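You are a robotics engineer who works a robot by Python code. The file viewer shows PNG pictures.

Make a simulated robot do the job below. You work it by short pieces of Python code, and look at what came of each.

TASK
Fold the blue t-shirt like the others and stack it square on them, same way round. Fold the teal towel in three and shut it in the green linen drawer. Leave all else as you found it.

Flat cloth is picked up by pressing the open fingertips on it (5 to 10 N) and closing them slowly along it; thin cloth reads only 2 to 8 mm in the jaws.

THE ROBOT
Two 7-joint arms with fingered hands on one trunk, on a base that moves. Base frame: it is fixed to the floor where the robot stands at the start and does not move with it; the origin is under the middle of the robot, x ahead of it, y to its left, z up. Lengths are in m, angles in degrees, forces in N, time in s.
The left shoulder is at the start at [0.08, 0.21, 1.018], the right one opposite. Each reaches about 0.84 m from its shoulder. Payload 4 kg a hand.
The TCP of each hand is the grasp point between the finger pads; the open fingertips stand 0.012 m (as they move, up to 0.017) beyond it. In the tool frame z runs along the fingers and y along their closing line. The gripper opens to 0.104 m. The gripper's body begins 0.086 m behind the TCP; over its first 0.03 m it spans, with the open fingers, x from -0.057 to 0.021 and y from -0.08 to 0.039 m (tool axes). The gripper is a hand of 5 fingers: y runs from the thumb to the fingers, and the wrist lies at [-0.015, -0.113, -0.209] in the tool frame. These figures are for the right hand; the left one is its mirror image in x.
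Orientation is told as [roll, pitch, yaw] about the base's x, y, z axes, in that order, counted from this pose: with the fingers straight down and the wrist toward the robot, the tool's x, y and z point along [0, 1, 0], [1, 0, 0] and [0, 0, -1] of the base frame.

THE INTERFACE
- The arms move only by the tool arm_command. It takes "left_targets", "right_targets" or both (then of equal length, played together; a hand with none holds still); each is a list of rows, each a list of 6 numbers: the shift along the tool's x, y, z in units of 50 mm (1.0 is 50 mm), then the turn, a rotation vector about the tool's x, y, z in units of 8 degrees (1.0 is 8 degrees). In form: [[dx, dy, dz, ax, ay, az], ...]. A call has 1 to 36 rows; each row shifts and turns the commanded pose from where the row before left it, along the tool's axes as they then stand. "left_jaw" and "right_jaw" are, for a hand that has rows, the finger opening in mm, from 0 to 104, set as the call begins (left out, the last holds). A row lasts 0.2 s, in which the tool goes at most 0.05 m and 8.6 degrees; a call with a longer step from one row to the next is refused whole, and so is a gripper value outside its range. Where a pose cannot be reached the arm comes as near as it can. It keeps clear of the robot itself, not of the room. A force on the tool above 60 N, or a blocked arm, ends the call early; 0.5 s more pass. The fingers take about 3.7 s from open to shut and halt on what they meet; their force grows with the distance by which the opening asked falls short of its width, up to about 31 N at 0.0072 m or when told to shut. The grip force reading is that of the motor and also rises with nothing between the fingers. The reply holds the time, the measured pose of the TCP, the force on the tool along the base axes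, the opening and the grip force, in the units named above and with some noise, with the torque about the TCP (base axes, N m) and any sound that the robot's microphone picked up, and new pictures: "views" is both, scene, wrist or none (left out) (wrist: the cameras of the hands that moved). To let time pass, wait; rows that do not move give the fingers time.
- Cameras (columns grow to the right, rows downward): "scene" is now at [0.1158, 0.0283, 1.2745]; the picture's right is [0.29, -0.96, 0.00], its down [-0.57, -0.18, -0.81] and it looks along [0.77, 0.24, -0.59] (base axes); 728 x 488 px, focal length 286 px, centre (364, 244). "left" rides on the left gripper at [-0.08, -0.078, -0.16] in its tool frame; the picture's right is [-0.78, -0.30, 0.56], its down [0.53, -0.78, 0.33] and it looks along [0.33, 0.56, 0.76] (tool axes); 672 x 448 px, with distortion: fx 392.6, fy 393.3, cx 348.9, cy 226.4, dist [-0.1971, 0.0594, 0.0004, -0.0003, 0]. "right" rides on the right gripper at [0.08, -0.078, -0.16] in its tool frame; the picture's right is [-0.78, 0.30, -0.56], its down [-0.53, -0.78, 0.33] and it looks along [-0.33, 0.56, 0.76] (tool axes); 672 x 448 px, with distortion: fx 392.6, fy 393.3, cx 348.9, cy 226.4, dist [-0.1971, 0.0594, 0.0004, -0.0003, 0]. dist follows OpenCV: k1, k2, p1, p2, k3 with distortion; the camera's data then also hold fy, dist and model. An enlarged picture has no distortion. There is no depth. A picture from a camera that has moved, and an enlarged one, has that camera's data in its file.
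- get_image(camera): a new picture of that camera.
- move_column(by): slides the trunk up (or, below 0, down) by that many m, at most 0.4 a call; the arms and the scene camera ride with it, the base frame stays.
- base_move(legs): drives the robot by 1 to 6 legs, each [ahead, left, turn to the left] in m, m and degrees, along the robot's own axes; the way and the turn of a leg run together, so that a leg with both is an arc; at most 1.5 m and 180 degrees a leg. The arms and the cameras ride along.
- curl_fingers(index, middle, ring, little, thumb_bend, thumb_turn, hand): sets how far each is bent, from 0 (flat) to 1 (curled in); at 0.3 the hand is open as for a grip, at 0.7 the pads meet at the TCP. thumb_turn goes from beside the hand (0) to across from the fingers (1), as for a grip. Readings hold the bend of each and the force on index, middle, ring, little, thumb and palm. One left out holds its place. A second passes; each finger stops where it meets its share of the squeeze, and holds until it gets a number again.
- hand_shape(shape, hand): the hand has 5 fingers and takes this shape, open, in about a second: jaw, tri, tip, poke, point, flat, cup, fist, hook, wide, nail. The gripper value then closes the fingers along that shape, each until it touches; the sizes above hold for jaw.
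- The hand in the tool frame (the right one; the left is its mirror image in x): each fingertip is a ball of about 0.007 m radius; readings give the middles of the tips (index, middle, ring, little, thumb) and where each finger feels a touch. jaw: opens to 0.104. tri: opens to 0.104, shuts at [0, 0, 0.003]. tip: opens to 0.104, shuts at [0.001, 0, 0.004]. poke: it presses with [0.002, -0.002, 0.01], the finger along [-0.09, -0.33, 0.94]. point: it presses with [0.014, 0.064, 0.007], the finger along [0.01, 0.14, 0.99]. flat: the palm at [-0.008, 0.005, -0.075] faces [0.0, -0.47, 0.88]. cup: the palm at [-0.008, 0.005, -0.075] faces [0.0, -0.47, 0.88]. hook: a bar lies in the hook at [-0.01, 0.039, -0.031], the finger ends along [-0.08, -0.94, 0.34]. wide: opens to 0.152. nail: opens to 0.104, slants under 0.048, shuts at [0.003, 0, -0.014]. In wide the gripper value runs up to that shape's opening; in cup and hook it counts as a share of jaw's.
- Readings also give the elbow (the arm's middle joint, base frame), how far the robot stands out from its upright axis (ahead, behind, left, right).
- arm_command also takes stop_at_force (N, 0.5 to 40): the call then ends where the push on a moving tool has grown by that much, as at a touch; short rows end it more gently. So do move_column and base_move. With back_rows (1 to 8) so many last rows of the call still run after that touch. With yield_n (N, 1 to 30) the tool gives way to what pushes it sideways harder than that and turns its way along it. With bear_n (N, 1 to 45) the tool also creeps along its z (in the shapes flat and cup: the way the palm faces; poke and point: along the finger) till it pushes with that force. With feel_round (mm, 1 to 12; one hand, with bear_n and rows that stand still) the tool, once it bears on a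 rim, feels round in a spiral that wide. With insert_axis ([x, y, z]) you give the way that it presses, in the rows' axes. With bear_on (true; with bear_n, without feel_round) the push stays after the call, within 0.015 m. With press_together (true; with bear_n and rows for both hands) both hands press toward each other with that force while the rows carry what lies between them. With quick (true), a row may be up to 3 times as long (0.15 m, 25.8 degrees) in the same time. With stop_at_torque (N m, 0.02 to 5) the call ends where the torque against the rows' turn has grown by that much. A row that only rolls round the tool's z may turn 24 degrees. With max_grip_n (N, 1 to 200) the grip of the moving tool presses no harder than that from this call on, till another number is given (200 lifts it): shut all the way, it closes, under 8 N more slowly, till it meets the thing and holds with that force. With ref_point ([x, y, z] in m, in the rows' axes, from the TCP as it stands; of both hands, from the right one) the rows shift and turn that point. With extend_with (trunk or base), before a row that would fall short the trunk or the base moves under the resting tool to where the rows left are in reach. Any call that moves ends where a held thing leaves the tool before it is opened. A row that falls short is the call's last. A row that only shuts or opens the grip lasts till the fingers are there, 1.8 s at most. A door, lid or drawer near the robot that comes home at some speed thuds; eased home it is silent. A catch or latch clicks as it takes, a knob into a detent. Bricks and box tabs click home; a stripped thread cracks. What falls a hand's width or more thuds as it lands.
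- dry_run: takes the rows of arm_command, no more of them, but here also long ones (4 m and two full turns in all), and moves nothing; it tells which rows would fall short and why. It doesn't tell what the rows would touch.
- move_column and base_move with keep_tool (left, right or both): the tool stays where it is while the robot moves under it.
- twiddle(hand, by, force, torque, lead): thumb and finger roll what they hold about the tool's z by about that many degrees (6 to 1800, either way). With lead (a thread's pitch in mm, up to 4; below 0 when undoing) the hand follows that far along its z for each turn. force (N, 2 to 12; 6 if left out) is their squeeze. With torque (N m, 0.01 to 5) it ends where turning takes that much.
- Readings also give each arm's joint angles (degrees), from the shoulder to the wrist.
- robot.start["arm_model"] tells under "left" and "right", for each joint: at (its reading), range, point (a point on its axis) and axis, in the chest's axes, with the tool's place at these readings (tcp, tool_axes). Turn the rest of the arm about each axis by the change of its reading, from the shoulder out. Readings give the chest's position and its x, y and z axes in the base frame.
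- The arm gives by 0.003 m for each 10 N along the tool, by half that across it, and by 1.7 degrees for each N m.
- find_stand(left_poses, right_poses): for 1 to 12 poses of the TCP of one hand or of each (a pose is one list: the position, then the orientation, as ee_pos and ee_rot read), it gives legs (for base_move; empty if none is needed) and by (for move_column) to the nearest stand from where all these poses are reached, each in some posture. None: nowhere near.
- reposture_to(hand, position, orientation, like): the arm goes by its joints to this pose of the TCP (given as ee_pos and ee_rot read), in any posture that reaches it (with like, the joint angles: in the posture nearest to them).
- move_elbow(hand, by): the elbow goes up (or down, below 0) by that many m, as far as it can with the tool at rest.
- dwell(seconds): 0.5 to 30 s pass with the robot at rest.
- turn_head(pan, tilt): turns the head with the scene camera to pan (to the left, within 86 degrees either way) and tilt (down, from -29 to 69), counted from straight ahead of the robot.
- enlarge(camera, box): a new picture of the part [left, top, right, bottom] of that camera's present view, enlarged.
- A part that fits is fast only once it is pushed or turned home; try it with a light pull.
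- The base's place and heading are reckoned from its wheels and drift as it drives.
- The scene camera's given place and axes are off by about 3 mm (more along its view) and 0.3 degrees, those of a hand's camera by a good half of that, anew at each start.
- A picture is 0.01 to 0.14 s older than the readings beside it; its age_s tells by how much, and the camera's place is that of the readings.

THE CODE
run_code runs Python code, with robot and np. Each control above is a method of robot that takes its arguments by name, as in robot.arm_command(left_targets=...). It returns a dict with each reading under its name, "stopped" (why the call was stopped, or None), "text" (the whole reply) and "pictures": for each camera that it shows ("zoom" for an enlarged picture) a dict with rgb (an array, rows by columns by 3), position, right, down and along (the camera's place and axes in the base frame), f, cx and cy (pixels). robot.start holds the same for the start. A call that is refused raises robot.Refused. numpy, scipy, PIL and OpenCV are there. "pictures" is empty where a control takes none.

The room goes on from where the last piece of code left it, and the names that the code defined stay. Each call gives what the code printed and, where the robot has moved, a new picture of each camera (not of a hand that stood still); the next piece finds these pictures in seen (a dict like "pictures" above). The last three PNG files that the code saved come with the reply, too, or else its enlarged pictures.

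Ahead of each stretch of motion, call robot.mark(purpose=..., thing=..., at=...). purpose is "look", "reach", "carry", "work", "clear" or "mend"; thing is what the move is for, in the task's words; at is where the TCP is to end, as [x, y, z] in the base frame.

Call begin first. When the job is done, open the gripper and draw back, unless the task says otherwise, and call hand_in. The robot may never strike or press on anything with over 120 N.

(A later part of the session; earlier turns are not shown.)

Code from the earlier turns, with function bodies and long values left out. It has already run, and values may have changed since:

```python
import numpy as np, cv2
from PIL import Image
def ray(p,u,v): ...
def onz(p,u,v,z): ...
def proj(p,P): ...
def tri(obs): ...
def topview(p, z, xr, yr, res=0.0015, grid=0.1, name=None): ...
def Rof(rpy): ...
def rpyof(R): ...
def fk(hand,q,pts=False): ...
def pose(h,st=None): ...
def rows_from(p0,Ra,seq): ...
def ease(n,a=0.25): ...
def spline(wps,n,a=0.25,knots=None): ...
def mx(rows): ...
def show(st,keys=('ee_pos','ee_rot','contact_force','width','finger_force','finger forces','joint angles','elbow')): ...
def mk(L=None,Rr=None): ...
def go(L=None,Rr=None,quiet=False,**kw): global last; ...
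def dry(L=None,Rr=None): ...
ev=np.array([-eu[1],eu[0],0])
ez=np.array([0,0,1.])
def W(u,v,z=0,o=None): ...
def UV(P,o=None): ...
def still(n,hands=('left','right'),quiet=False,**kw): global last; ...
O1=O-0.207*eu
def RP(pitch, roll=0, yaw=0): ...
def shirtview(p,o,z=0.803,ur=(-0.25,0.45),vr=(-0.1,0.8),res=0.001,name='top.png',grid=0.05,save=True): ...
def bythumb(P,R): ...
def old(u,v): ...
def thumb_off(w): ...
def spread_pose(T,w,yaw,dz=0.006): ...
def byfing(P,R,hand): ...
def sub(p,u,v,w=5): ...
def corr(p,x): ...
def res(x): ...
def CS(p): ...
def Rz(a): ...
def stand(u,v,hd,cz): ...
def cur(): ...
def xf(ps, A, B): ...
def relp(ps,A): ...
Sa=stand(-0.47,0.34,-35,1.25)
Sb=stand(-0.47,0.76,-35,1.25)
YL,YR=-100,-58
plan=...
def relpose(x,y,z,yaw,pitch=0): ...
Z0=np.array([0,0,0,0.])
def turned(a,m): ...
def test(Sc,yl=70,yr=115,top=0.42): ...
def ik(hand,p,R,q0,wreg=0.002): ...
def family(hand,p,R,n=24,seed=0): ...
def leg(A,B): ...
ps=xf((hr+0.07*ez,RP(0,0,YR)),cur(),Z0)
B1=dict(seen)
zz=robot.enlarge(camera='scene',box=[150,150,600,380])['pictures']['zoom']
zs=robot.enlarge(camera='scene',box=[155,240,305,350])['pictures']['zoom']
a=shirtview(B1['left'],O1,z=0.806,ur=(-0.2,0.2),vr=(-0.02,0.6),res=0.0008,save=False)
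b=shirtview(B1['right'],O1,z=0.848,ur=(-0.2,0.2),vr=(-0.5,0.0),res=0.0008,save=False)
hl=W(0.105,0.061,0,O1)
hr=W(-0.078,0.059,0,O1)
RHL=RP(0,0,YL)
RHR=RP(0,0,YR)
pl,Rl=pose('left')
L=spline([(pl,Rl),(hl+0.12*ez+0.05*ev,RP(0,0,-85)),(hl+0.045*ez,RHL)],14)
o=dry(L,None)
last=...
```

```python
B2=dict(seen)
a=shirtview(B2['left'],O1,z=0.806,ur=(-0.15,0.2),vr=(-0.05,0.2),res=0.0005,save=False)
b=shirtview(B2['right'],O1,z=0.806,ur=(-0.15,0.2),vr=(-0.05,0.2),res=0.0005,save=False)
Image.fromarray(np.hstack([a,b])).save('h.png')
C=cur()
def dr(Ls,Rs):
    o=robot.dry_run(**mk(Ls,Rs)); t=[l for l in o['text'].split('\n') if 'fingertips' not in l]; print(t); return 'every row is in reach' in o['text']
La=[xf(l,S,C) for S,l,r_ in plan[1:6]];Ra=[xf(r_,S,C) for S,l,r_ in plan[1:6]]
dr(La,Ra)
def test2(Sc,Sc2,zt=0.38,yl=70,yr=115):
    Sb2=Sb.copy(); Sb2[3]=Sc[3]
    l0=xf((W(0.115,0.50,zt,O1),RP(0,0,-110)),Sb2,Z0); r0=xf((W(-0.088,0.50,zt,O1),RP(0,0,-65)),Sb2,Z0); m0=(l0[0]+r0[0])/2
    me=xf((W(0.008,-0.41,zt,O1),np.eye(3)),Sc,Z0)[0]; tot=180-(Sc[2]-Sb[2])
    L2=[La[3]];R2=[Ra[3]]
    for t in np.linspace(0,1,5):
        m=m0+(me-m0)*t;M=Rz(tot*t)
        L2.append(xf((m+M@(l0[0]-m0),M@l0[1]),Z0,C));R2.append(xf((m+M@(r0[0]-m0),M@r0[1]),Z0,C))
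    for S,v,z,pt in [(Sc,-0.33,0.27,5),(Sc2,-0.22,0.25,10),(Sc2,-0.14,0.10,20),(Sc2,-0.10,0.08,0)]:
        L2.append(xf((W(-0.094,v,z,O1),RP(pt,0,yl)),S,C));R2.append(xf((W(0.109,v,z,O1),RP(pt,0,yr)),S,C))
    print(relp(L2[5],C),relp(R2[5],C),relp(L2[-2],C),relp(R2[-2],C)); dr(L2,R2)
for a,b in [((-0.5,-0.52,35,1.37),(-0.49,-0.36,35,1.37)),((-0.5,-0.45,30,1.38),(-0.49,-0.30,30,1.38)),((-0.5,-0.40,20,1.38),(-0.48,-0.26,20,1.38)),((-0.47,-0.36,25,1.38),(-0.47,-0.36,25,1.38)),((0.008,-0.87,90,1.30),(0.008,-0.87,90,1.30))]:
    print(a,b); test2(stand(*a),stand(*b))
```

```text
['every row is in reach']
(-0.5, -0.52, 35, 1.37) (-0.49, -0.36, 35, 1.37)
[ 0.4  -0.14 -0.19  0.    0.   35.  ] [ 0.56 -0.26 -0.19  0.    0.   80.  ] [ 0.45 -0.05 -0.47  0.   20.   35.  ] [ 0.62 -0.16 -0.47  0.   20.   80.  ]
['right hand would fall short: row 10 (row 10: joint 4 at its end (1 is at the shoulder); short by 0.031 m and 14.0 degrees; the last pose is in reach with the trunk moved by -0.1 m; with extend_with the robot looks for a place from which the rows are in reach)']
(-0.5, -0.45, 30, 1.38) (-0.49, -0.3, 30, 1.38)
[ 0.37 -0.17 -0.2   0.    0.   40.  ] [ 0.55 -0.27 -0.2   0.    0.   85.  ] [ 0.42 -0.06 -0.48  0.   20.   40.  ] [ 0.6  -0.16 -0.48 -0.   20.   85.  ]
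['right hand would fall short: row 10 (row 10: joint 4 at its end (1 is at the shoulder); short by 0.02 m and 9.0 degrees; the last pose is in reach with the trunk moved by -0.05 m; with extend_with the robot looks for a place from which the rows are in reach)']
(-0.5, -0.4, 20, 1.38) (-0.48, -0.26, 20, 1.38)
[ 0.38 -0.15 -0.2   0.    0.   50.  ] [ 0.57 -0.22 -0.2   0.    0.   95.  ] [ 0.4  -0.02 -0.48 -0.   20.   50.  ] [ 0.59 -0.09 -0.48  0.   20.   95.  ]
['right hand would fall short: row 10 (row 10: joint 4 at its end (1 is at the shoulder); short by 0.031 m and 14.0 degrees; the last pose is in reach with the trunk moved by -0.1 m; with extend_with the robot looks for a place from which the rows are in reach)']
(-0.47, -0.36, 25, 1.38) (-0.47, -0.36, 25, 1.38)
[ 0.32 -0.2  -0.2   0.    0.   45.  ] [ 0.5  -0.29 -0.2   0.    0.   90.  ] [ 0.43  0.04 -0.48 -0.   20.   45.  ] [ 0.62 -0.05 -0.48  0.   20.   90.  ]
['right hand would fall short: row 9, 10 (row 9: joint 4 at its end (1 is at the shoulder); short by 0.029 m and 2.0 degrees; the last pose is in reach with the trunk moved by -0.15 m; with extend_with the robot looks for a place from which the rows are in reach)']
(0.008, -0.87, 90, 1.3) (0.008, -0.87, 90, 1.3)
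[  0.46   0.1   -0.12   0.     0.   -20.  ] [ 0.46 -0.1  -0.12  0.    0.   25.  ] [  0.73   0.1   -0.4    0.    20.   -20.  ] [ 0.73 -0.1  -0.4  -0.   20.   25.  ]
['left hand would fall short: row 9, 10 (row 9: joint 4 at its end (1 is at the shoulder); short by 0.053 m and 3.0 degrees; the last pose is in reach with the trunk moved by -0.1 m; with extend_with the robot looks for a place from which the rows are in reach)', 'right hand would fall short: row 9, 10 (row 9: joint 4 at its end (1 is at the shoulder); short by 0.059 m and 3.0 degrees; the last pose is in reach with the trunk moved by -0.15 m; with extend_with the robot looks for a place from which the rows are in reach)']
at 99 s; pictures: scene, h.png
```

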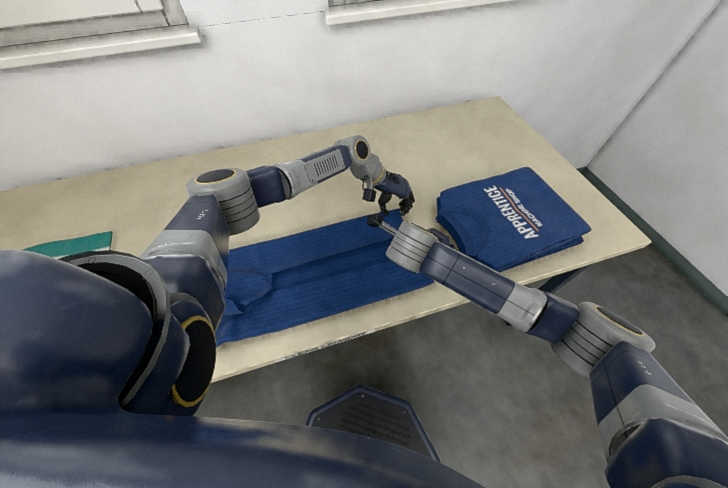

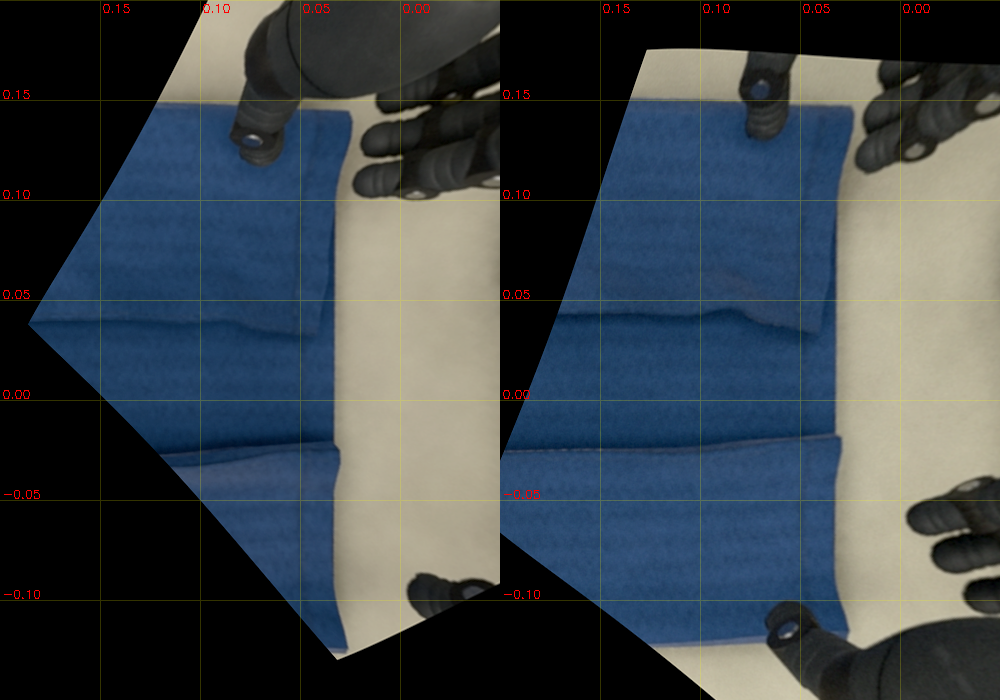

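```python
hl=W(0.103,0.062,0,O1); hr=W(-0.076,0.062,0,O1)
robot.mark(purpose='reach',thing='blue t-shirt, hem',at=list(hl+0.014*ez))
go(spline([pose('left'),(hl+0.019*ez,RHL)],5),spline([pose('right'),(hr+0.019*ez,RHR)],5),right_jaw=32,quiet=True)
still(5,bear_n=6)
still(8,bear_n=6,left_jaw=0,right_jaw=0,max_grip_n=15)
print(last['left_fingertips'],last['right_fingertips'])
```

```text
TEXT: ["left joints allow a turn about the tool's z of: [20.0, -20.0]", "right joints allow a turn about the tool's z of: [110.0, -80.0]"]
t 101.8 stopped None base [0.211, 0.1285, -31.0] chest [0.2126, 0.1262, 1.2474]
  left {'ee_pos': [0.8014, -0.1074, 0.8154], 'ee_rot': [0.1, -0.3, -95.9], 'contact_force': [-0.5, -0.9, 5.0], 'width': 0.0262, 'finger_force': 1.7, 'finger forces': [0.0, 0.1, 0.0, 0.1, 0.1, 0.0], 'joint angles': [21.0, 63.8, -86.2, 37.3, 105.6, -49.3, -64.1], 'elbow': [0.655, 0.238, 1.114]}
  right {'ee_pos': [0.6233, -0.1191, 0.816], 'ee_rot': [-0.1, -0.3, -53.9], 'contact_force': [-1.1, -2.0, 6.7], 'width': 0.0304, 'finger_force': 0.1, 'finger forces': [0.1, 0.0, 0.1, 0.1, 0.0, 0.1], 'joint angles': [7.1, 45.3, -85.6, 79.0, 8.1, -89.2, 96.5], 'elbow': [0.324, -0.241, 1.035]}
t 105.3 stopped None base [0.211, 0.1285, -31.0] chest [0.2124, 0.1269, 1.2474]
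  left {'ee_pos': [0.8011, -0.1071, 0.8147], 'ee_rot': [0.0, -0.3, -95.9], 'contact_force': [-0.3, 0.1, 6.3], 'width': 0.0099, 'finger_force': 14.7, 'finger forces': [0.0, 0.0, 0.0, 0.1, 0.0, 0.0], 'joint angles': [20.8, 63.6, -86.0, 37.0, 105.6, -49.4, -64.3], 'elbow': [0.655, 0.237, 1.113]}
  right {'ee_pos': [0.6238, -0.1179, 0.8162], 'ee_rot': [0.0, -0.2, -53.8], 'contact_force': [-0.7, -0.4, 5.9], 'width': 0.0, 'finger_force': 14.7, 'finger forces': [0.0, 0.0, 0.0, 0.0, 0.0, 0.0], 'joint angles': [7.0, 45.3, -85.4, 79.0, 8.2, -89.0, 96.3], 'elbow': [0.324, -0.241, 1.035]}
[[-0.0069, 0.0105, 0.0026], [0.0113, 0.0109, 0.0026], [0.0267, 0.0058, 0.0001], [0.0438, 0.008, -0.0118], [-0.0023, -0.0035, 0.0001]] [[0.0041, 0.0033, 0.0038], [-0.0121, 0.0054, 0.004], [-0.0278, 0.0, -0.0004], [-0.0431, 0.0024, -0.0118], [0.0007, -0.0107, 0.0041]]
at 105 s; pictures: scene, right, left
```

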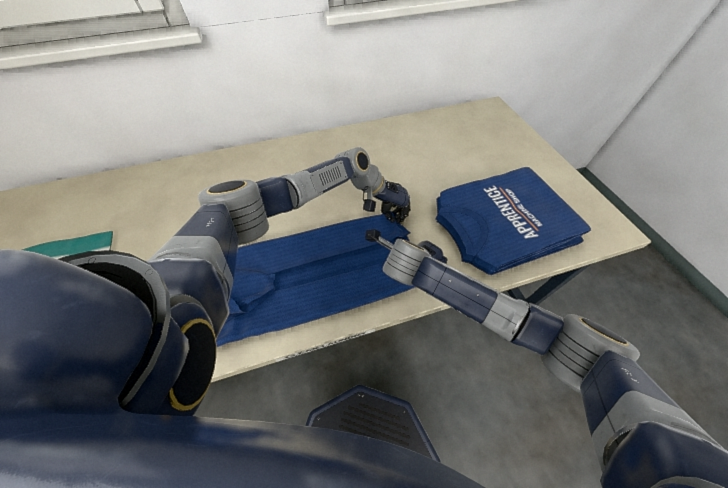

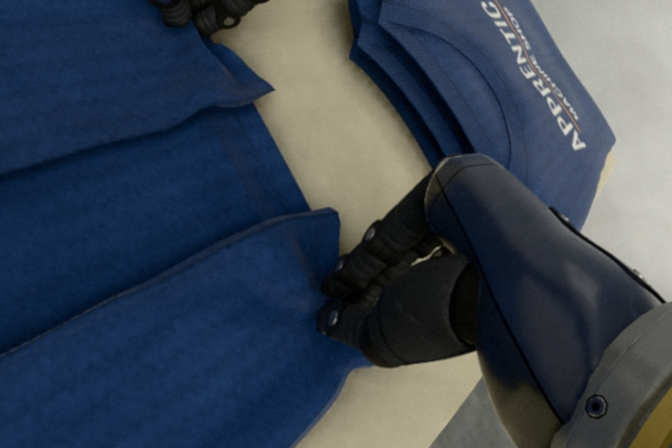

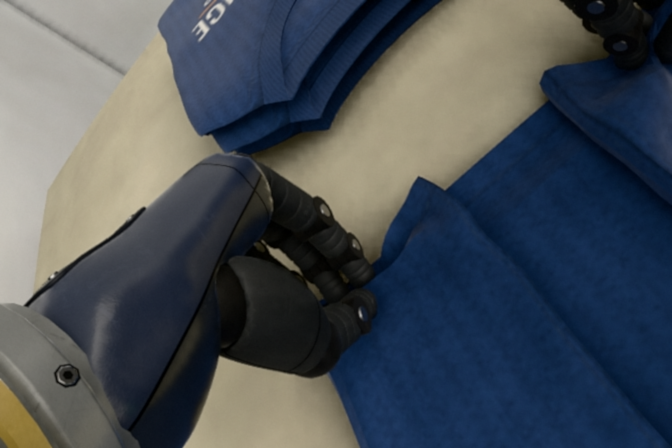

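```python
robot.mark(purpose='work',thing='blue t-shirt, hem up to the shoulders',at=list(W(0.103,0.665,0.05,O1)))
go(spline([pose('left'),(W(0.103,0.070,0.065,O1),RP(-2,0,YL))],4),spline([pose('right'),(W(-0.076,0.070,0.065,O1),RP(-2,0,YR))],4))
zs=robot.enlarge(camera='scene',box=[330,170,480,300])['pictures']['zoom']
Image.fromarray((255*(zs['rgb']/255.)**0.6).astype(np.uint8)).save('z.png')
```

```text
t 106.7 stopped None base [0.211, 0.1285, -31.0] chest [0.214, 0.126, 1.2484]
  left {'ee_pos': [0.8019, -0.0969, 0.8613], 'ee_rot': [0.0, -1.6, -95.8], 'contact_force': [-0.2, 1.3, -1.9], 'width': 0.0095, 'finger_force': 15.5, 'finger forces': [0.0, 0.1, 0.1, 0.0, 0.0, 0.0], 'joint angles': [27.4, 66.7, -86.2, 47.7, 102.6, -51.7, -57.7], 'elbow': [0.663, 0.267, 1.129]}
  right {'ee_pos': [0.6225, -0.1119, 0.8624], 'ee_rot': [0.1, -1.5, -53.9], 'contact_force': [0.2, -1.6, -2.0], 'width': 0.0, 'finger_force': 15.7, 'finger forces': [0.0, 0.0, 0.0, 0.1, 0.0, 0.1], 'joint angles': [6.2, 48.2, -83.3, 85.3, 9.3, -96.6, 95.6], 'elbow': [0.334, -0.244, 1.047]}
  TEXT: ["left joints allow a turn about the tool's z of: [30.0, -20.0]", "right joints allow a turn about the tool's z of: [100.0, -230.0]"]
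at 107 s; pictures: scene, right, left, z.png
```

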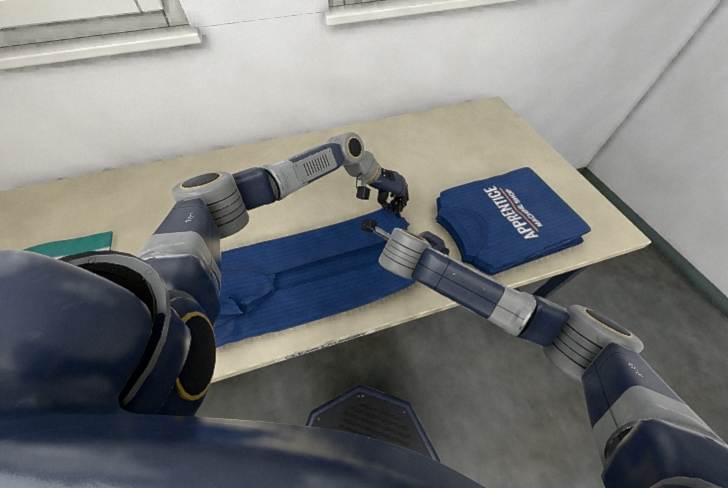

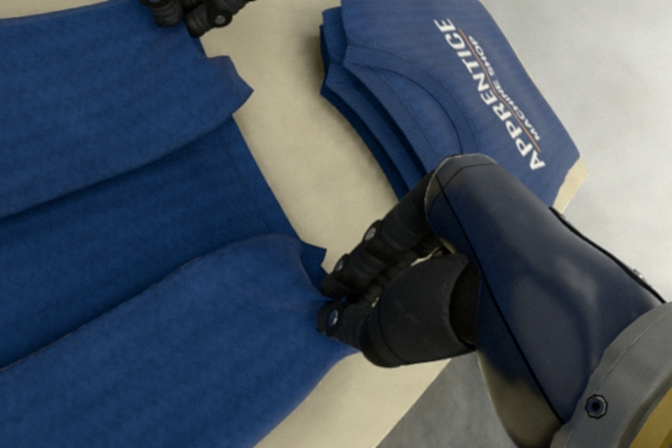

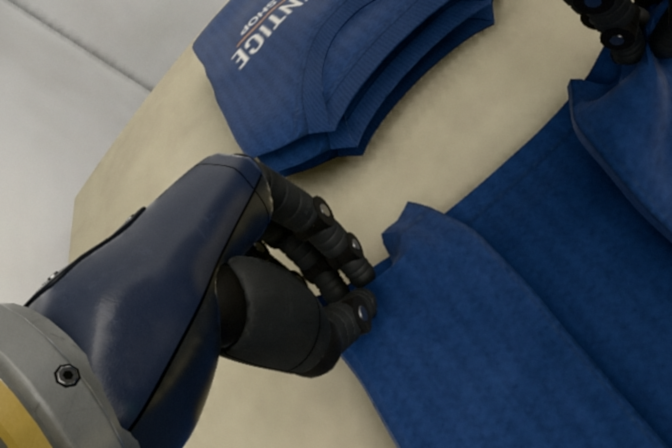

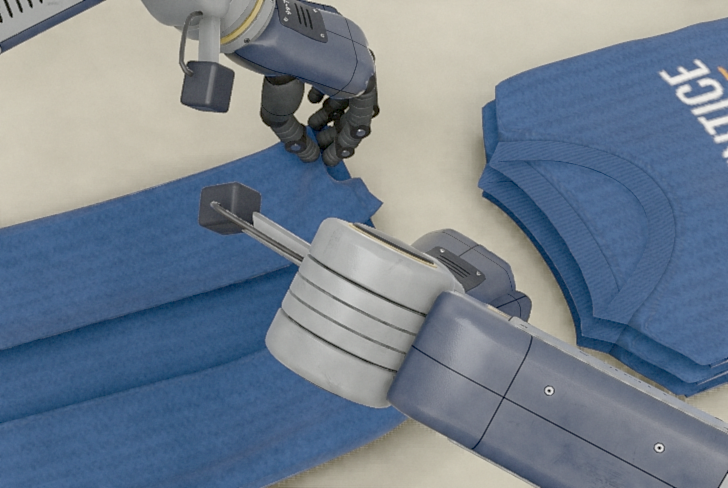

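```python
pl_,pr_=seen['left'],seen['right']
for n,a,b in [('far flap corner',(408,203),(252,93)),('near flap corner',(571,83),(326,250))]:
    X,e=tri([(pl_,*a),(pr_,*b)]);print(n,UV(X,O1),X[2],e)
for z in (0.803,0.815,0.83,0.845):
    print(z,[UV(onz(pl_,u,v,z),O1) for u,v in [(447,212),(500,167),(565,105),(600,62)]],[UV(onz(pr_,u,v,z),O1) for u,v in [(236,121),(265,178),(298,236)]])
za=robot.enlarge(camera='left',box=[470,0,672,160])['pictures']['zoom'];zb=robot.enlarge(camera='right',box=[100,0,310,150])['pictures']['zoom']
Image.fromarray((255*(za['rgb']/255.)**0.55).astype(np.uint8)).save('l.png');Image.fromarray((255*(zb['rgb']/255.)**0.55).astype(np.uint8)).save('r.png')
```

```text
far flap corner [0.0587 0.0277] 0.833 [0.0001, 0.0001]
near flap corner [-0.0522  0.0443] 0.8378 [0.0011, 0.0011]
0.803 [array([0.0457, 0.0316]), array([0.0022, 0.0329]), array([-0.0545,  0.0315]), array([-0.0917,  0.0258])] [array([0.057 , 0.0283]), array([0.0107, 0.0307]), array([-0.0347,  0.0311])]
0.815 [array([0.0454, 0.039 ]), array([0.0042, 0.0403]), array([-0.0493,  0.039 ]), array([-0.0845,  0.0336])] [array([0.0509, 0.0367]), array([0.0072, 0.039 ]), array([-0.0357,  0.0394])]
0.83 [array([0.045 , 0.0484]), array([0.0068, 0.0495]), array([-0.0428,  0.0483]), array([-0.0754,  0.0433])] [array([0.0434, 0.0472]), array([0.0028, 0.0493]), array([-0.0369,  0.0497])]
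0.845 [array([0.0445, 0.0577]), array([0.0094, 0.0588]), array([-0.0363,  0.0577]), array([-0.0663,  0.0531])] [array([0.0358, 0.0577]), array([-0.0015,  0.0597]), array([-0.0382,  0.06  ])]
at 107 s; pictures: l.png, r.png
```

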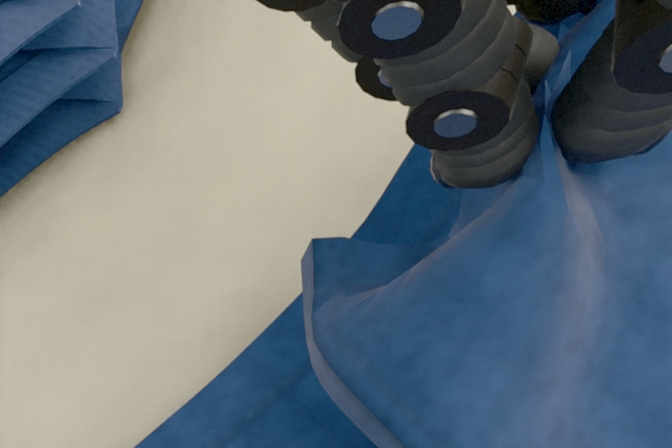

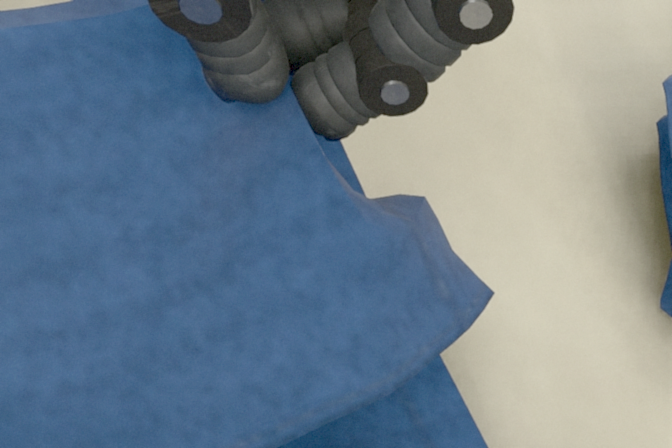

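```python
robot.mark(purpose='mend',thing='blue t-shirt, hem',at=list(W(0.112,0.046,0.02,O1)))
go(spline([pose('left'),(W(0.105,0.072,0.021,O1),RHL)],4),spline([pose('right'),(W(-0.078,0.070,0.022,O1),RHR)],4),quiet=True)
RHL2=RP(4,0,-105); RHR2=RP(4,0,-75)
L=[pose('left')]*2+spline([pose('left'),(W(0.107,0.066,0.038,O1),RP(1,0,-101)),(W(0.112,0.046,0.036,O1),RHL2)],5)
Rr=[pose('right')]*2+spline([pose('right'),(W(-0.080,0.064,0.038,O1),RP(1,0,-63)),(W(-0.086,0.046,0.036,O1),RHR2)],5)
if dr(L,Rr):
    go(L,Rr,left_jaw=40,right_jaw=40)
    a=shirtview(robot.get_image(camera='left')['pictures']['left'],O1,z=0.806,ur=(-0.15,0.2),vr=(-0.05,0.2),res=0.0005,save=False)
    b=shirtview(robot.get_image(camera='right')['pictures']['right'],O1,z=0.806,ur=(-0.15,0.2),vr=(-0.05,0.2),res=0.0005,save=False)
    Image.fromarray(np.hstack([a,b])).save('h.png')
```

```text
TEXT: ["left joints allow a turn about the tool's z of: [20.0, -20.0]", "right joints allow a turn about the tool's z of: [110.0, -80.0]"]
['every row is in reach']
t 111.0 stopped None base [0.211, 0.1285, -31.0] chest [0.214, 0.1258, 1.2486]
  left {'ee_pos': [0.8121, -0.1212, 0.8358], 'ee_rot': [0.0, 3.8, -100.5], 'contact_force': [-2.0, 0.8, -0.9], 'width': 0.0388, 'finger_force': 0.2, 'finger forces': [0.0, 0.0, 0.1, 0.1, 0.0, 0.0], 'joint angles': [13.2, 68.1, -83.8, 27.5, 106.2, -56.6, -67.9], 'elbow': [0.657, 0.199, 1.135]}
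  right {'ee_pos': [0.6143, -0.136, 0.8353], 'ee_rot': [-0.2, 4.0, -71.2], 'contact_force': [-1.4, -1.1, -1.4], 'width': 0.0399, 'finger_force': 0.0, 'finger forces': [0.1, 0.1, 0.1, 0.1, 0.1, 0.0], 'joint angles': [4.5, 45.9, -76.6, 77.2, 12.4, -99.6, 104.2], 'elbow': [0.331, -0.233, 1.037]}
  TEXT: ["left joints allow a turn about the tool's z of: [10.0, -30.0]", "right joints allow a turn about the tool's z of: [100.0, -220.0]"]
at 111 s; pictures: scene, right, left, h.png
```

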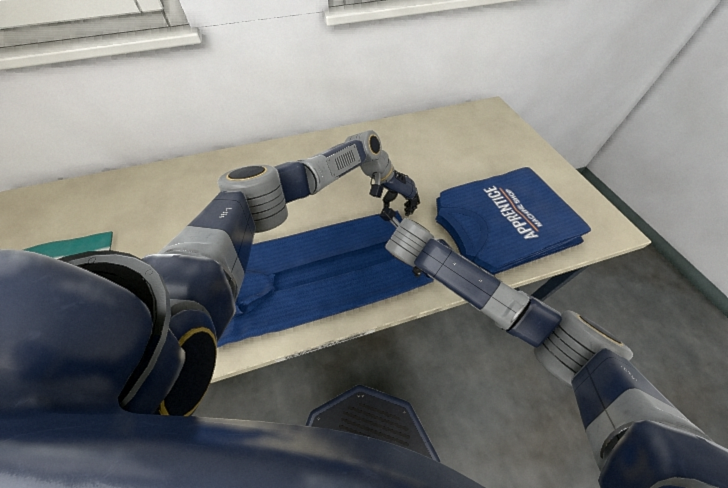

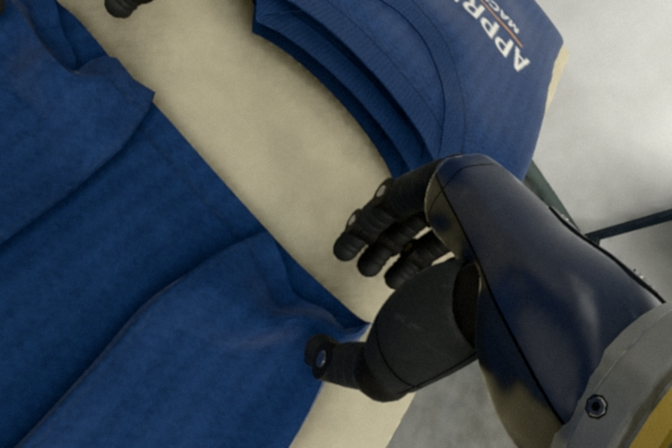

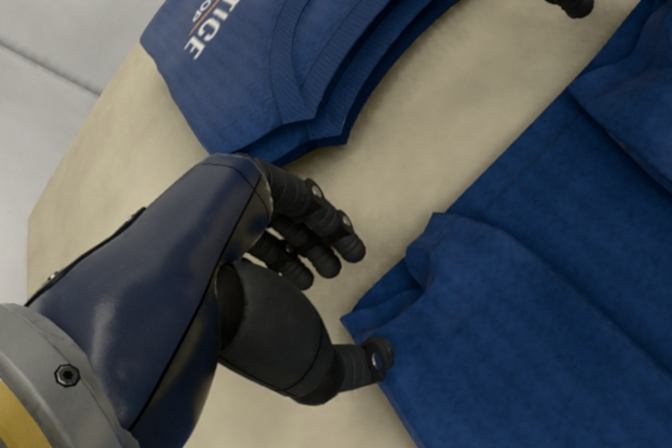

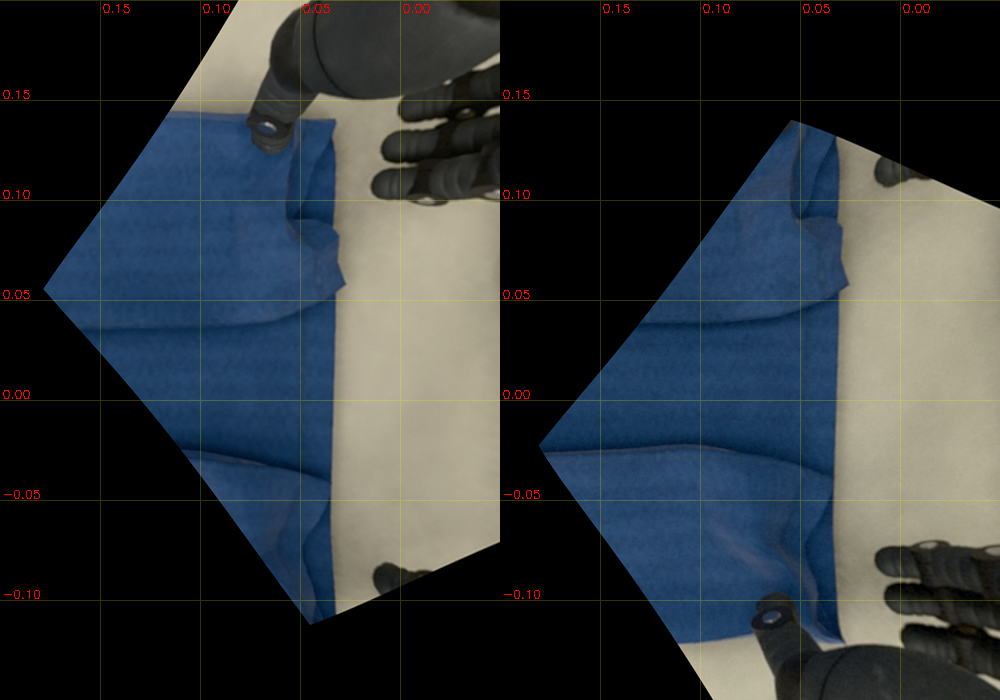

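```python
hl=W(0.109,0.047,0,O1); hr=W(-0.084,0.047,0,O1)
robot.mark(purpose='reach',thing='blue t-shirt, hem',at=list(hl+0.014*ez+0.02*ev))
go(spline([pose('left'),(hl+0.018*ez,RHL2)],3),spline([pose('right'),(hr+0.018*ez,RHR2)],3),quiet=True)
still(5,bear_n=8)
def sweep(h,d,n,tail=2):
    p,R=pose(h); y=R[:,1].copy(); y[2]=0; y/=np.linalg.norm(y)
    return [(p+y*d*min(1,(i+1)/n),R) for i in range(n+tail)]
go(sweep('left',-0.020,7),sweep('right',-0.020,7),bear_n=8,left_jaw=0,right_jaw=0,max_grip_n=18)
print(last['left_fingertips'],last['right_fingertips'])
za=robot.enlarge(camera='left',box=[270,170,510,400])['pictures']['zoom'];zb=robot.enlarge(camera='right',box=[180,180,420,410])['pictures']['zoom']
Image.fromarray((255*(za['rgb']/255.)**0.55).astype(np.uint8)).save('l.png');Image.fromarray((255*(zb['rgb']/255.)**0.55).astype(np.uint8)).save('r.png')
```

```text
TEXT: ["left joints allow a turn about the tool's z of: [10.0, -30.0]", "right joints allow a turn about the tool's z of: [90.0, -90.0]"]
t 113.3 stopped None base [0.211, 0.1285, -31.0] chest [0.2115, 0.1269, 1.2488]
  left {'ee_pos': [0.8085, -0.1214, 0.8136], 'ee_rot': [0.0, 3.8, -101.1], 'contact_force': [-0.4, 1.0, 10.0], 'width': 0.0399, 'finger_force': 0.1, 'finger forces': [7.8, 0.0, 0.1, 0.0, 0.0, 0.0], 'joint angles': [9.9, 66.0, -81.7, 21.4, 106.9, -56.2, -72.8], 'elbow': [0.649, 0.185, 1.124]}
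  right {'ee_pos': [0.6163, -0.1342, 0.8134], 'ee_rot': [0.1, 3.4, -70.7], 'contact_force': [-1.2, -2.3, 9.4], 'width': 0.041, 'finger_force': 0.0, 'finger forces': [7.3, 1.0, 0.0, 0.0, 0.0, 0.0], 'joint angles': [3.3, 44.3, -77.1, 73.5, 10.5, -95.8, 104.9], 'elbow': [0.329, -0.227, 1.031]}
t 115.7 stopped None base [0.211, 0.1285, -31.0] chest [0.2117, 0.1268, 1.2486]
  left {'ee_pos': [0.812, -0.1014, 0.8141], 'ee_rot': [0.0, 4.1, -101.0], 'contact_force': [-1.9, -0.5, 6.7], 'width': 0.0, 'finger_force': 17.7, 'finger forces': [0.0, 0.1, 0.1, 0.0, 0.0, 0.0], 'joint angles': [14.6, 65.4, -82.5, 26.7, 104.9, -56.4, -71.3], 'elbow': [0.6539, 0.207, 1.122]}
  right {'ee_pos': [0.6104, -0.1145, 0.8144], 'ee_rot': [0.2, 3.8, -70.7], 'contact_force': [-0.2, -1.6, 7.7], 'width': 0.0, 'finger_force': 18.1, 'finger forces': [0.0, 0.0, 0.0, 0.0, 0.0, 0.0], 'joint angles': [1.2, 43.5, -76.6, 74.6, 10.3, -97.7, 106.6], 'elbow': [0.331, -0.219, 1.028]}
  TEXT: ["left joints allow a turn about the tool's z of: [10.0, -30.0]", "right joints allow a turn about the tool's z of: [100.0, -100.0]"]
[[-0.0062, 0.0058, 0.0048], [0.0105, 0.0047, 0.0048], [0.0282, 0.001, 0.0011], [0.0431, 0.0018, -0.0123], [-0.0006, -0.0106, 0.0028]] [[0.0051, 0.007, 0.0046], [-0.0115, 0.0053, 0.0053], [-0.0287, -0.0004, 0.0011], [-0.0429, 0.0023, -0.0116], [0.0, -0.0097, 0.0033]]
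at 116 s; pictures: scene, right, left, l.png, r.png
```

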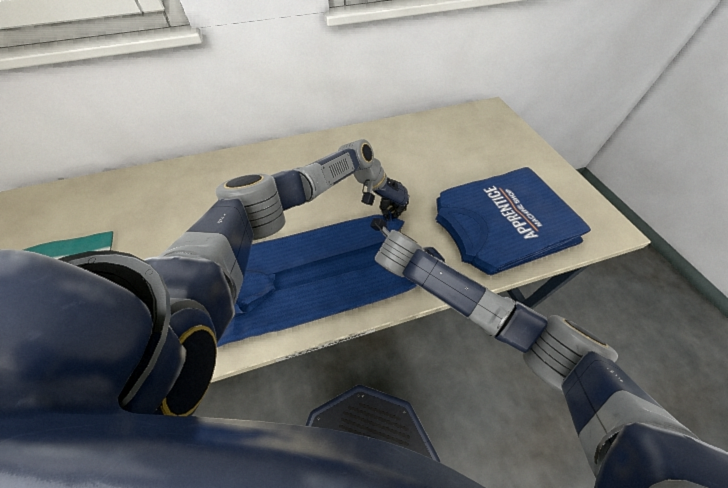

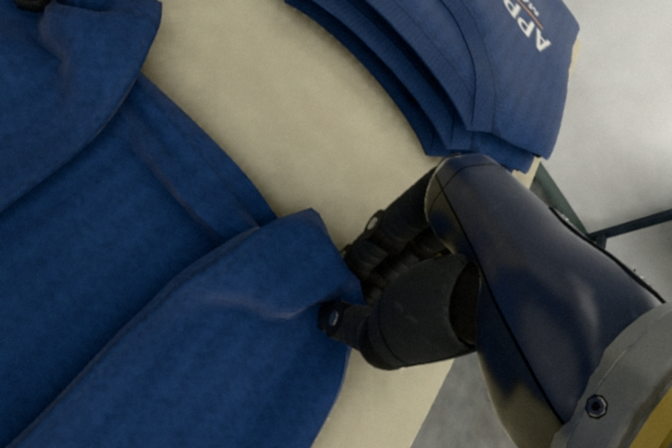

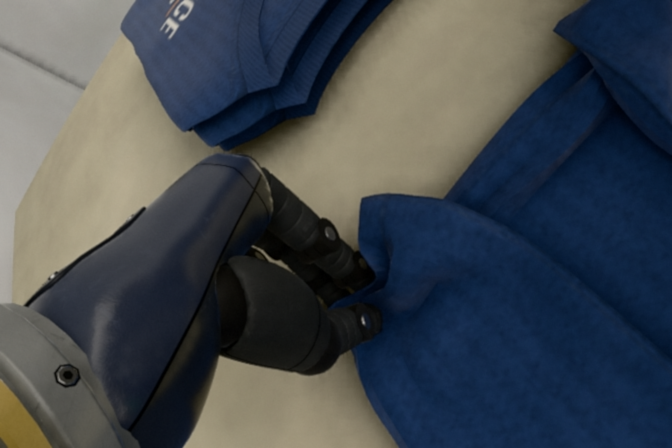

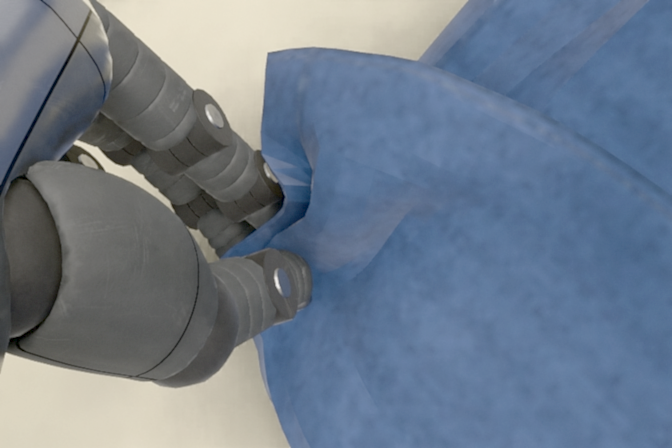

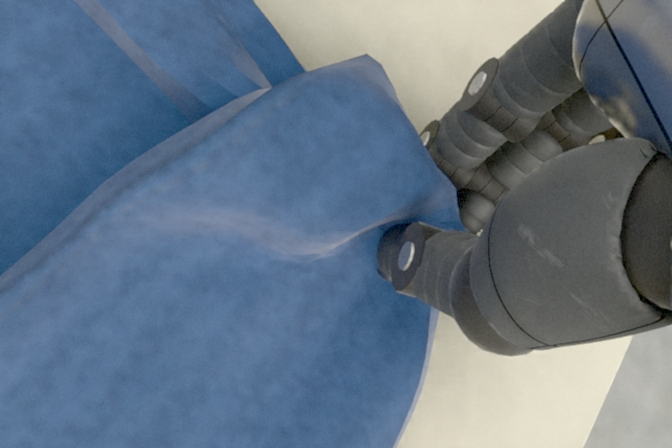

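```python
ul,vl=UV(pose('left')[0],O1);ur,vr=UV(pose('right')[0],O1);print(ul,vl,ur,vr)
robot.mark(purpose='work',thing='blue t-shirt, hem up to the shoulders',at=list(W(ul,0.66,0.05,O1)))
go(spline([pose('left'),(W(ul,vl+0.014,0.075,O1),RP(0,0,-105))],4),spline([pose('right'),(W(ur,vr+0.014,0.075,O1),RP(0,0,-75))],4))
zs=robot.enlarge(camera='scene',box=[330,170,480,300])['pictures']['zoom']
Image.fromarray((255*(zs['rgb']/255.)**0.6).astype(np.uint8)).save('z.png')
```

```text
0.11347630223282923 0.065955499815822 -0.08854437612680725 0.0673029103368961
t 118.1 stopped None base [0.211, 0.1285, -31.0] chest [0.2141, 0.1262, 1.2486]
  left {'ee_pos': [0.8115, -0.0859, 0.8701], 'ee_rot': [0.3, 0.1, -101.0], 'contact_force': [-1.3, 0.1, -2.3], 'width': 0.0, 'finger_force': 18.0, 'finger forces': [0.1, 0.0, 0.0, 0.0, 0.0, 0.0], 'joint angles': [25.9, 67.5, -82.0, 43.5, 101.9, -58.6, -64.3], 'elbow': [0.664, 0.26, 1.131]}
  right {'ee_pos': [0.6091, -0.1008, 0.8703], 'ee_rot': [-0.3, 0.1, -70.9], 'contact_force': [0.4, -1.4, -1.4], 'width': 0.0, 'finger_force': 18.3, 'finger forces': [0.0, 0.1, 0.0, 0.1, 0.0, 0.0], 'joint angles': [-2.8, 47.1, -73.9, 80.6, 9.8, -108.9, 107.0], 'elbow': [0.351, -0.213, 1.04]}
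  TEXT: ["left joints allow a turn about the tool's z of: [20.0, -30.0]", "right joints allow a turn about the tool's z of: [70.0, -260.0]"]
at 118 s; pictures: scene, right, left, z.png
```

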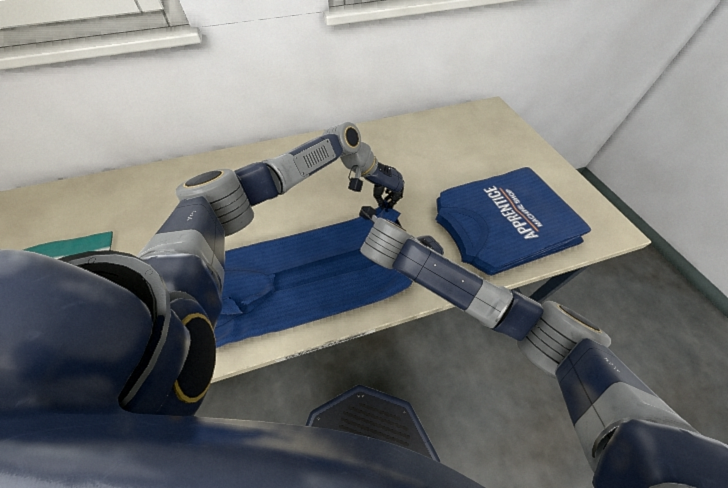

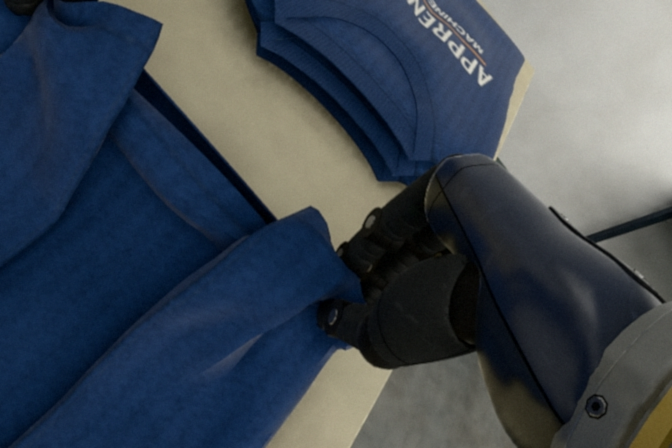

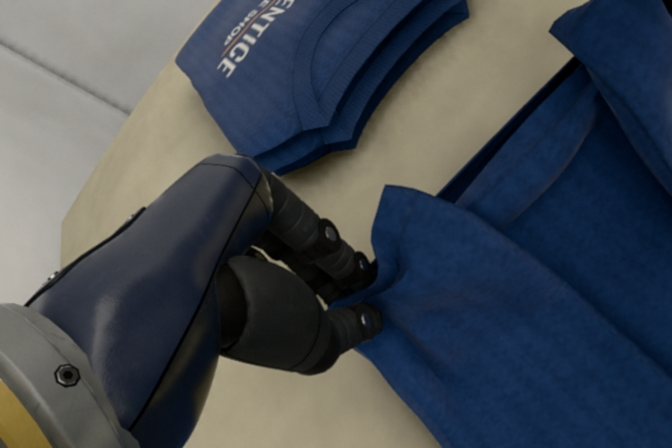

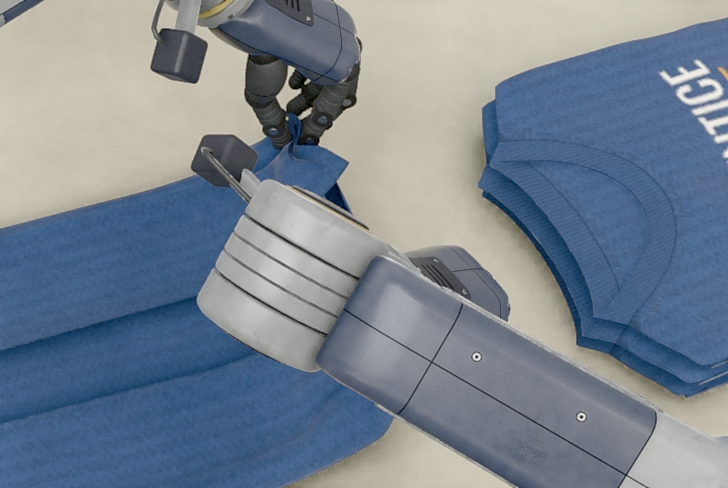

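```python
C=cur(); Sb=C.copy(); Sb[:2]+=0.40*ev[:2]
def pair(v,z,pt,yl=-105,yr=-75,ul_=None,ur_=None): return (W(ul if ul_ is None else ul_,v,z,O1),RP(pt,0,yl)),(W(ur if ur_ is None else ur_,v,z,O1),RP(pt,0,yr))
p1=[pair(0.112,0.145,-6),pair(0.172,0.212,-12)]
L=spline([pose('left')]+[p[0] for p in p1],9);Rr=spline([pose('right')]+[p[1] for p in p1],9)
p3=[pair(0.622,0.14,-20),pair(0.652,0.06,-28)]
ok=dr(L+[xf(p[0],Sb,C) for p in p3],Rr+[xf(p[1],Sb,C) for p in p3])
if ok:
    go(L,Rr,quiet=True)
    last=robot.base_move(legs=[leg(cur(),Sb)]); show(last)
    zs=robot.enlarge(camera='scene',box=[200,170,560,410])['pictures']['zoom']
    Image.fromarray((255*(zs['rgb']/255.)**0.7).astype(np.uint8)).save('z.png')
```

```text
['every row is in reach']
  TEXT: ["left joints allow a turn about the tool's z of: [80.0, -230.0]", "right joints allow a turn about the tool's z of: [50.0, -280.0]"]
t 123.4 stopped None base [0.1801, 0.5173, -31.0] chest [0.1863, 0.5183, 1.2433]
  left {'ee_pos': [0.7767, 0.3956, 1.0117], 'ee_rot': [-0.2, -12.1, -101.1], 'contact_force': [-0.4, 0.2, -0.8], 'width': 0.0, 'finger_force': 17.9, 'finger forces': [0.0, 0.1, 0.0, 0.1, 0.0, 0.0], 'joint angles': [50.7, 73.8, -76.2, 68.2, 111.4, -69.3, -61.1], 'elbow': [0.623, 0.769, 1.155]}
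  right {'ee_pos': [0.5743, 0.3813, 1.0121], 'ee_rot': [0.0, -12.2, -70.8], 'contact_force': [2.1, -2.9, -2.0], 'width': 0.0, 'finger_force': 18.1, 'finger forces': [0.0, 0.0, 0.0, 0.0, 0.1, 0.0], 'joint angles': [-23.9, 93.6, -104.6, 80.8, 65.7, -115.5, 139.8], 'elbow': [0.436, 0.239, 1.267]}
at 124 s; pictures: scene, right, left, z.png
```

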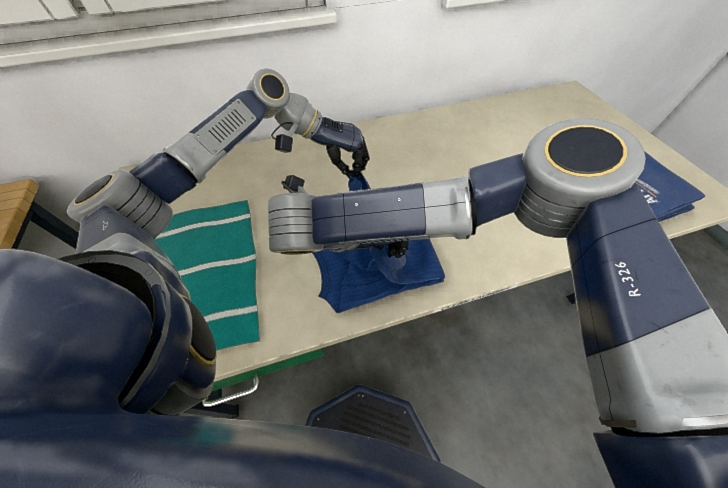

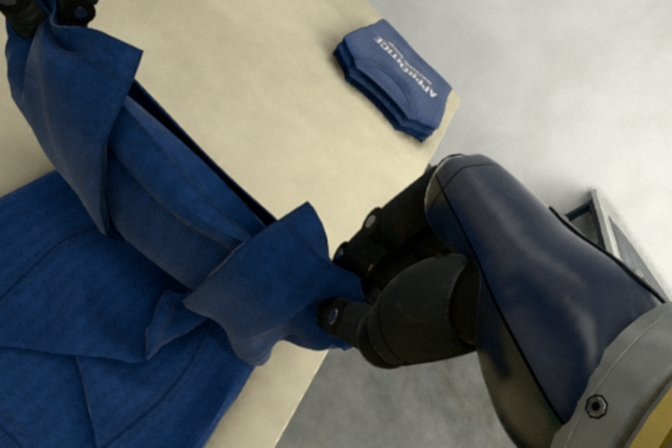

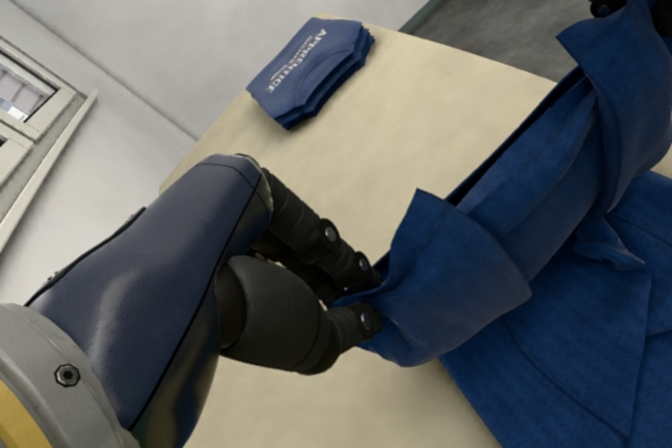

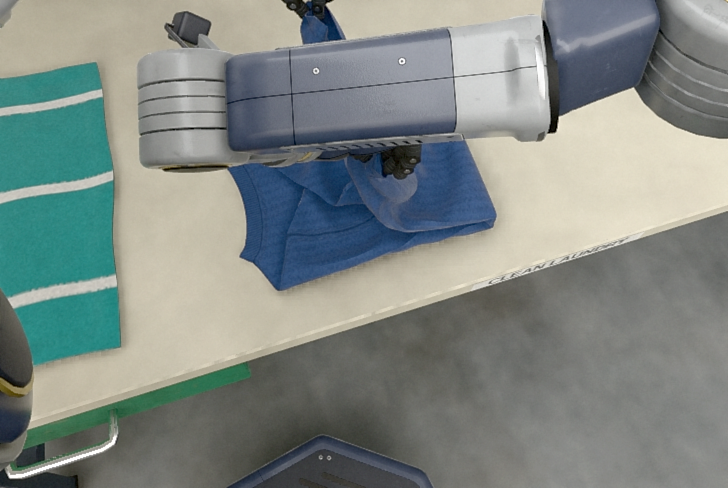

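```python
z_=CS(zs)
for n,(u,v) in {'collar near':(239,257),'near shoulder':(279,291),'fold near':(495,224),'fold mid':(468,142)}.items(): print(n,UV(onz(z_,u,v,0.805),O1))
print(UV(pose('left')[0],O1),UV(pose('right')[0],O1))
a=shirtview(z_,O1,z=0.806,ur=(-0.22,0.22),vr=(0.28,0.8),res=0.0008,save=False)
b=shirtview(seen['left'],O1,z=0.806,ur=(-0.22,0.22),vr=(0.28,0.8),res=0.0008,save=False)
Image.fromarray(np.hstack([a,b])).save('h.png')
```

```text
collar near [-0.0656  0.7173]
near shoulder [-0.1229  0.6811]
fold near [-0.1209  0.3955]
fold mid [0.0059 0.3742]
[0.1138 0.5642] [-0.0891  0.5644]
at 124 s; pictures: h.png
```

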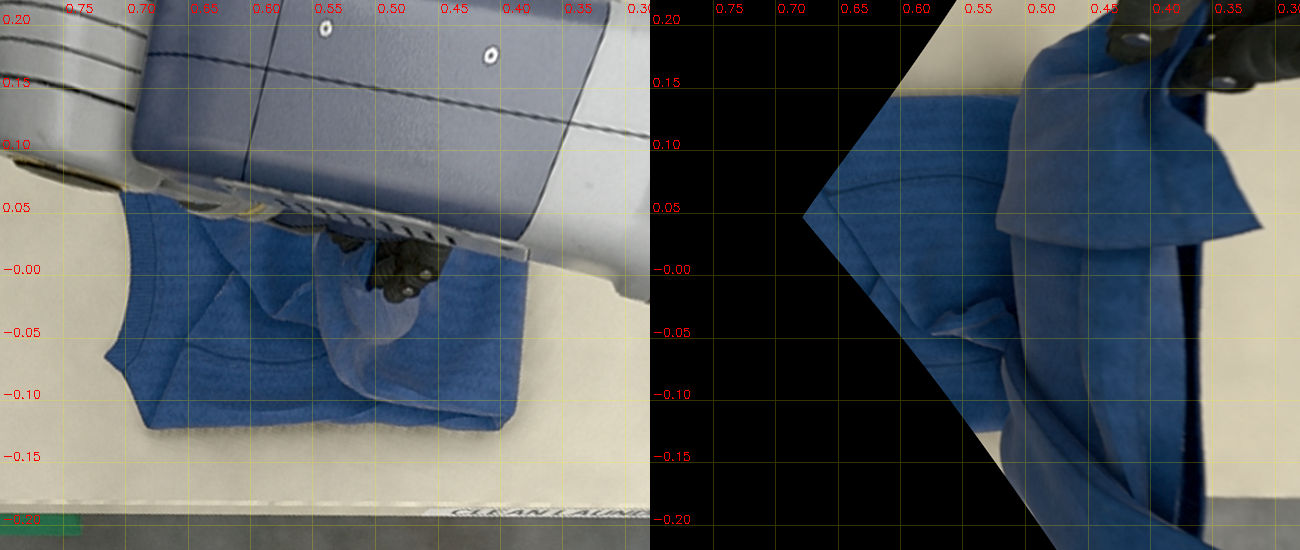

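```python
p1=[pair(0.47,0.268,-12),pair(0.372,0.292,-12)]
L=spline([pose('left')]+[p[0] for p in p1],9);Rr=spline([pose('right')]+[p[1] for p in p1],9)
p3=[pair(0.43,0.24,-14),pair(0.50,0.182,-18),pair(0.58,0.12,-24),pair(0.650,0.058,-30)]
ok=dr(L+[p[0] for p in p3],Rr+[p[1] for p in p3])
if ok:
    robot.mark(purpose='mend',thing='blue t-shirt, half fold',at=list(p1[-1][0][0]))
    go(L,Rr)
    zs=robot.enlarge(camera='scene',box=[240,150,560,363])['pictures']['zoom']
    Image.fromarray((255*(zs['rgb']/255.)**0.7).astype(np.uint8)).save('z.png')
    shirtview(CS(zs),O1,z=0.806,ur=(-0.22,0.22),vr=(0.2,0.8),res=0.0008);
```

```text
['every row is in reach']
t 126.7 stopped None base [0.1801, 0.5173, -31.1] chest [0.1862, 0.5151, 1.2434]
  left {'ee_pos': [0.7895, 0.2021, 1.0921], 'ee_rot': [0.1, -11.9, -100.8], 'contact_force': [-0.6, 1.2, -0.1], 'width': 0.0, 'finger_force': 18.3, 'finger forces': [0.0, 0.1, 0.0, 0.1, 0.0, 0.0], 'joint angles': [15.4, 87.9, -72.3, 35.6, 113.3, -67.8, -56.0], 'elbow': [0.653, 0.592, 1.226]}
  right {'ee_pos': [0.5879, 0.1877, 1.0919], 'ee_rot': [0.0, -12.1, -70.9], 'contact_force': [0.8, -1.8, 0.8], 'width': 0.0, 'finger_force': 18.1, 'finger forces': [0.0, 0.0, 0.1, 0.0, 0.0, 0.0], 'joint angles': [8.7, 111.5, -104.4, 94.0, 68.8, -100.9, 120.9], 'elbow': [0.342, 0.103, 1.358]}
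  TEXT: ["left joints allow a turn about the tool's z of: [10.0, -140.0]", "right joints allow a turn about the tool's z of: [80.0, 0.0]"]
at 127 s; pictures: scene, right, left, z.png, top.png
```

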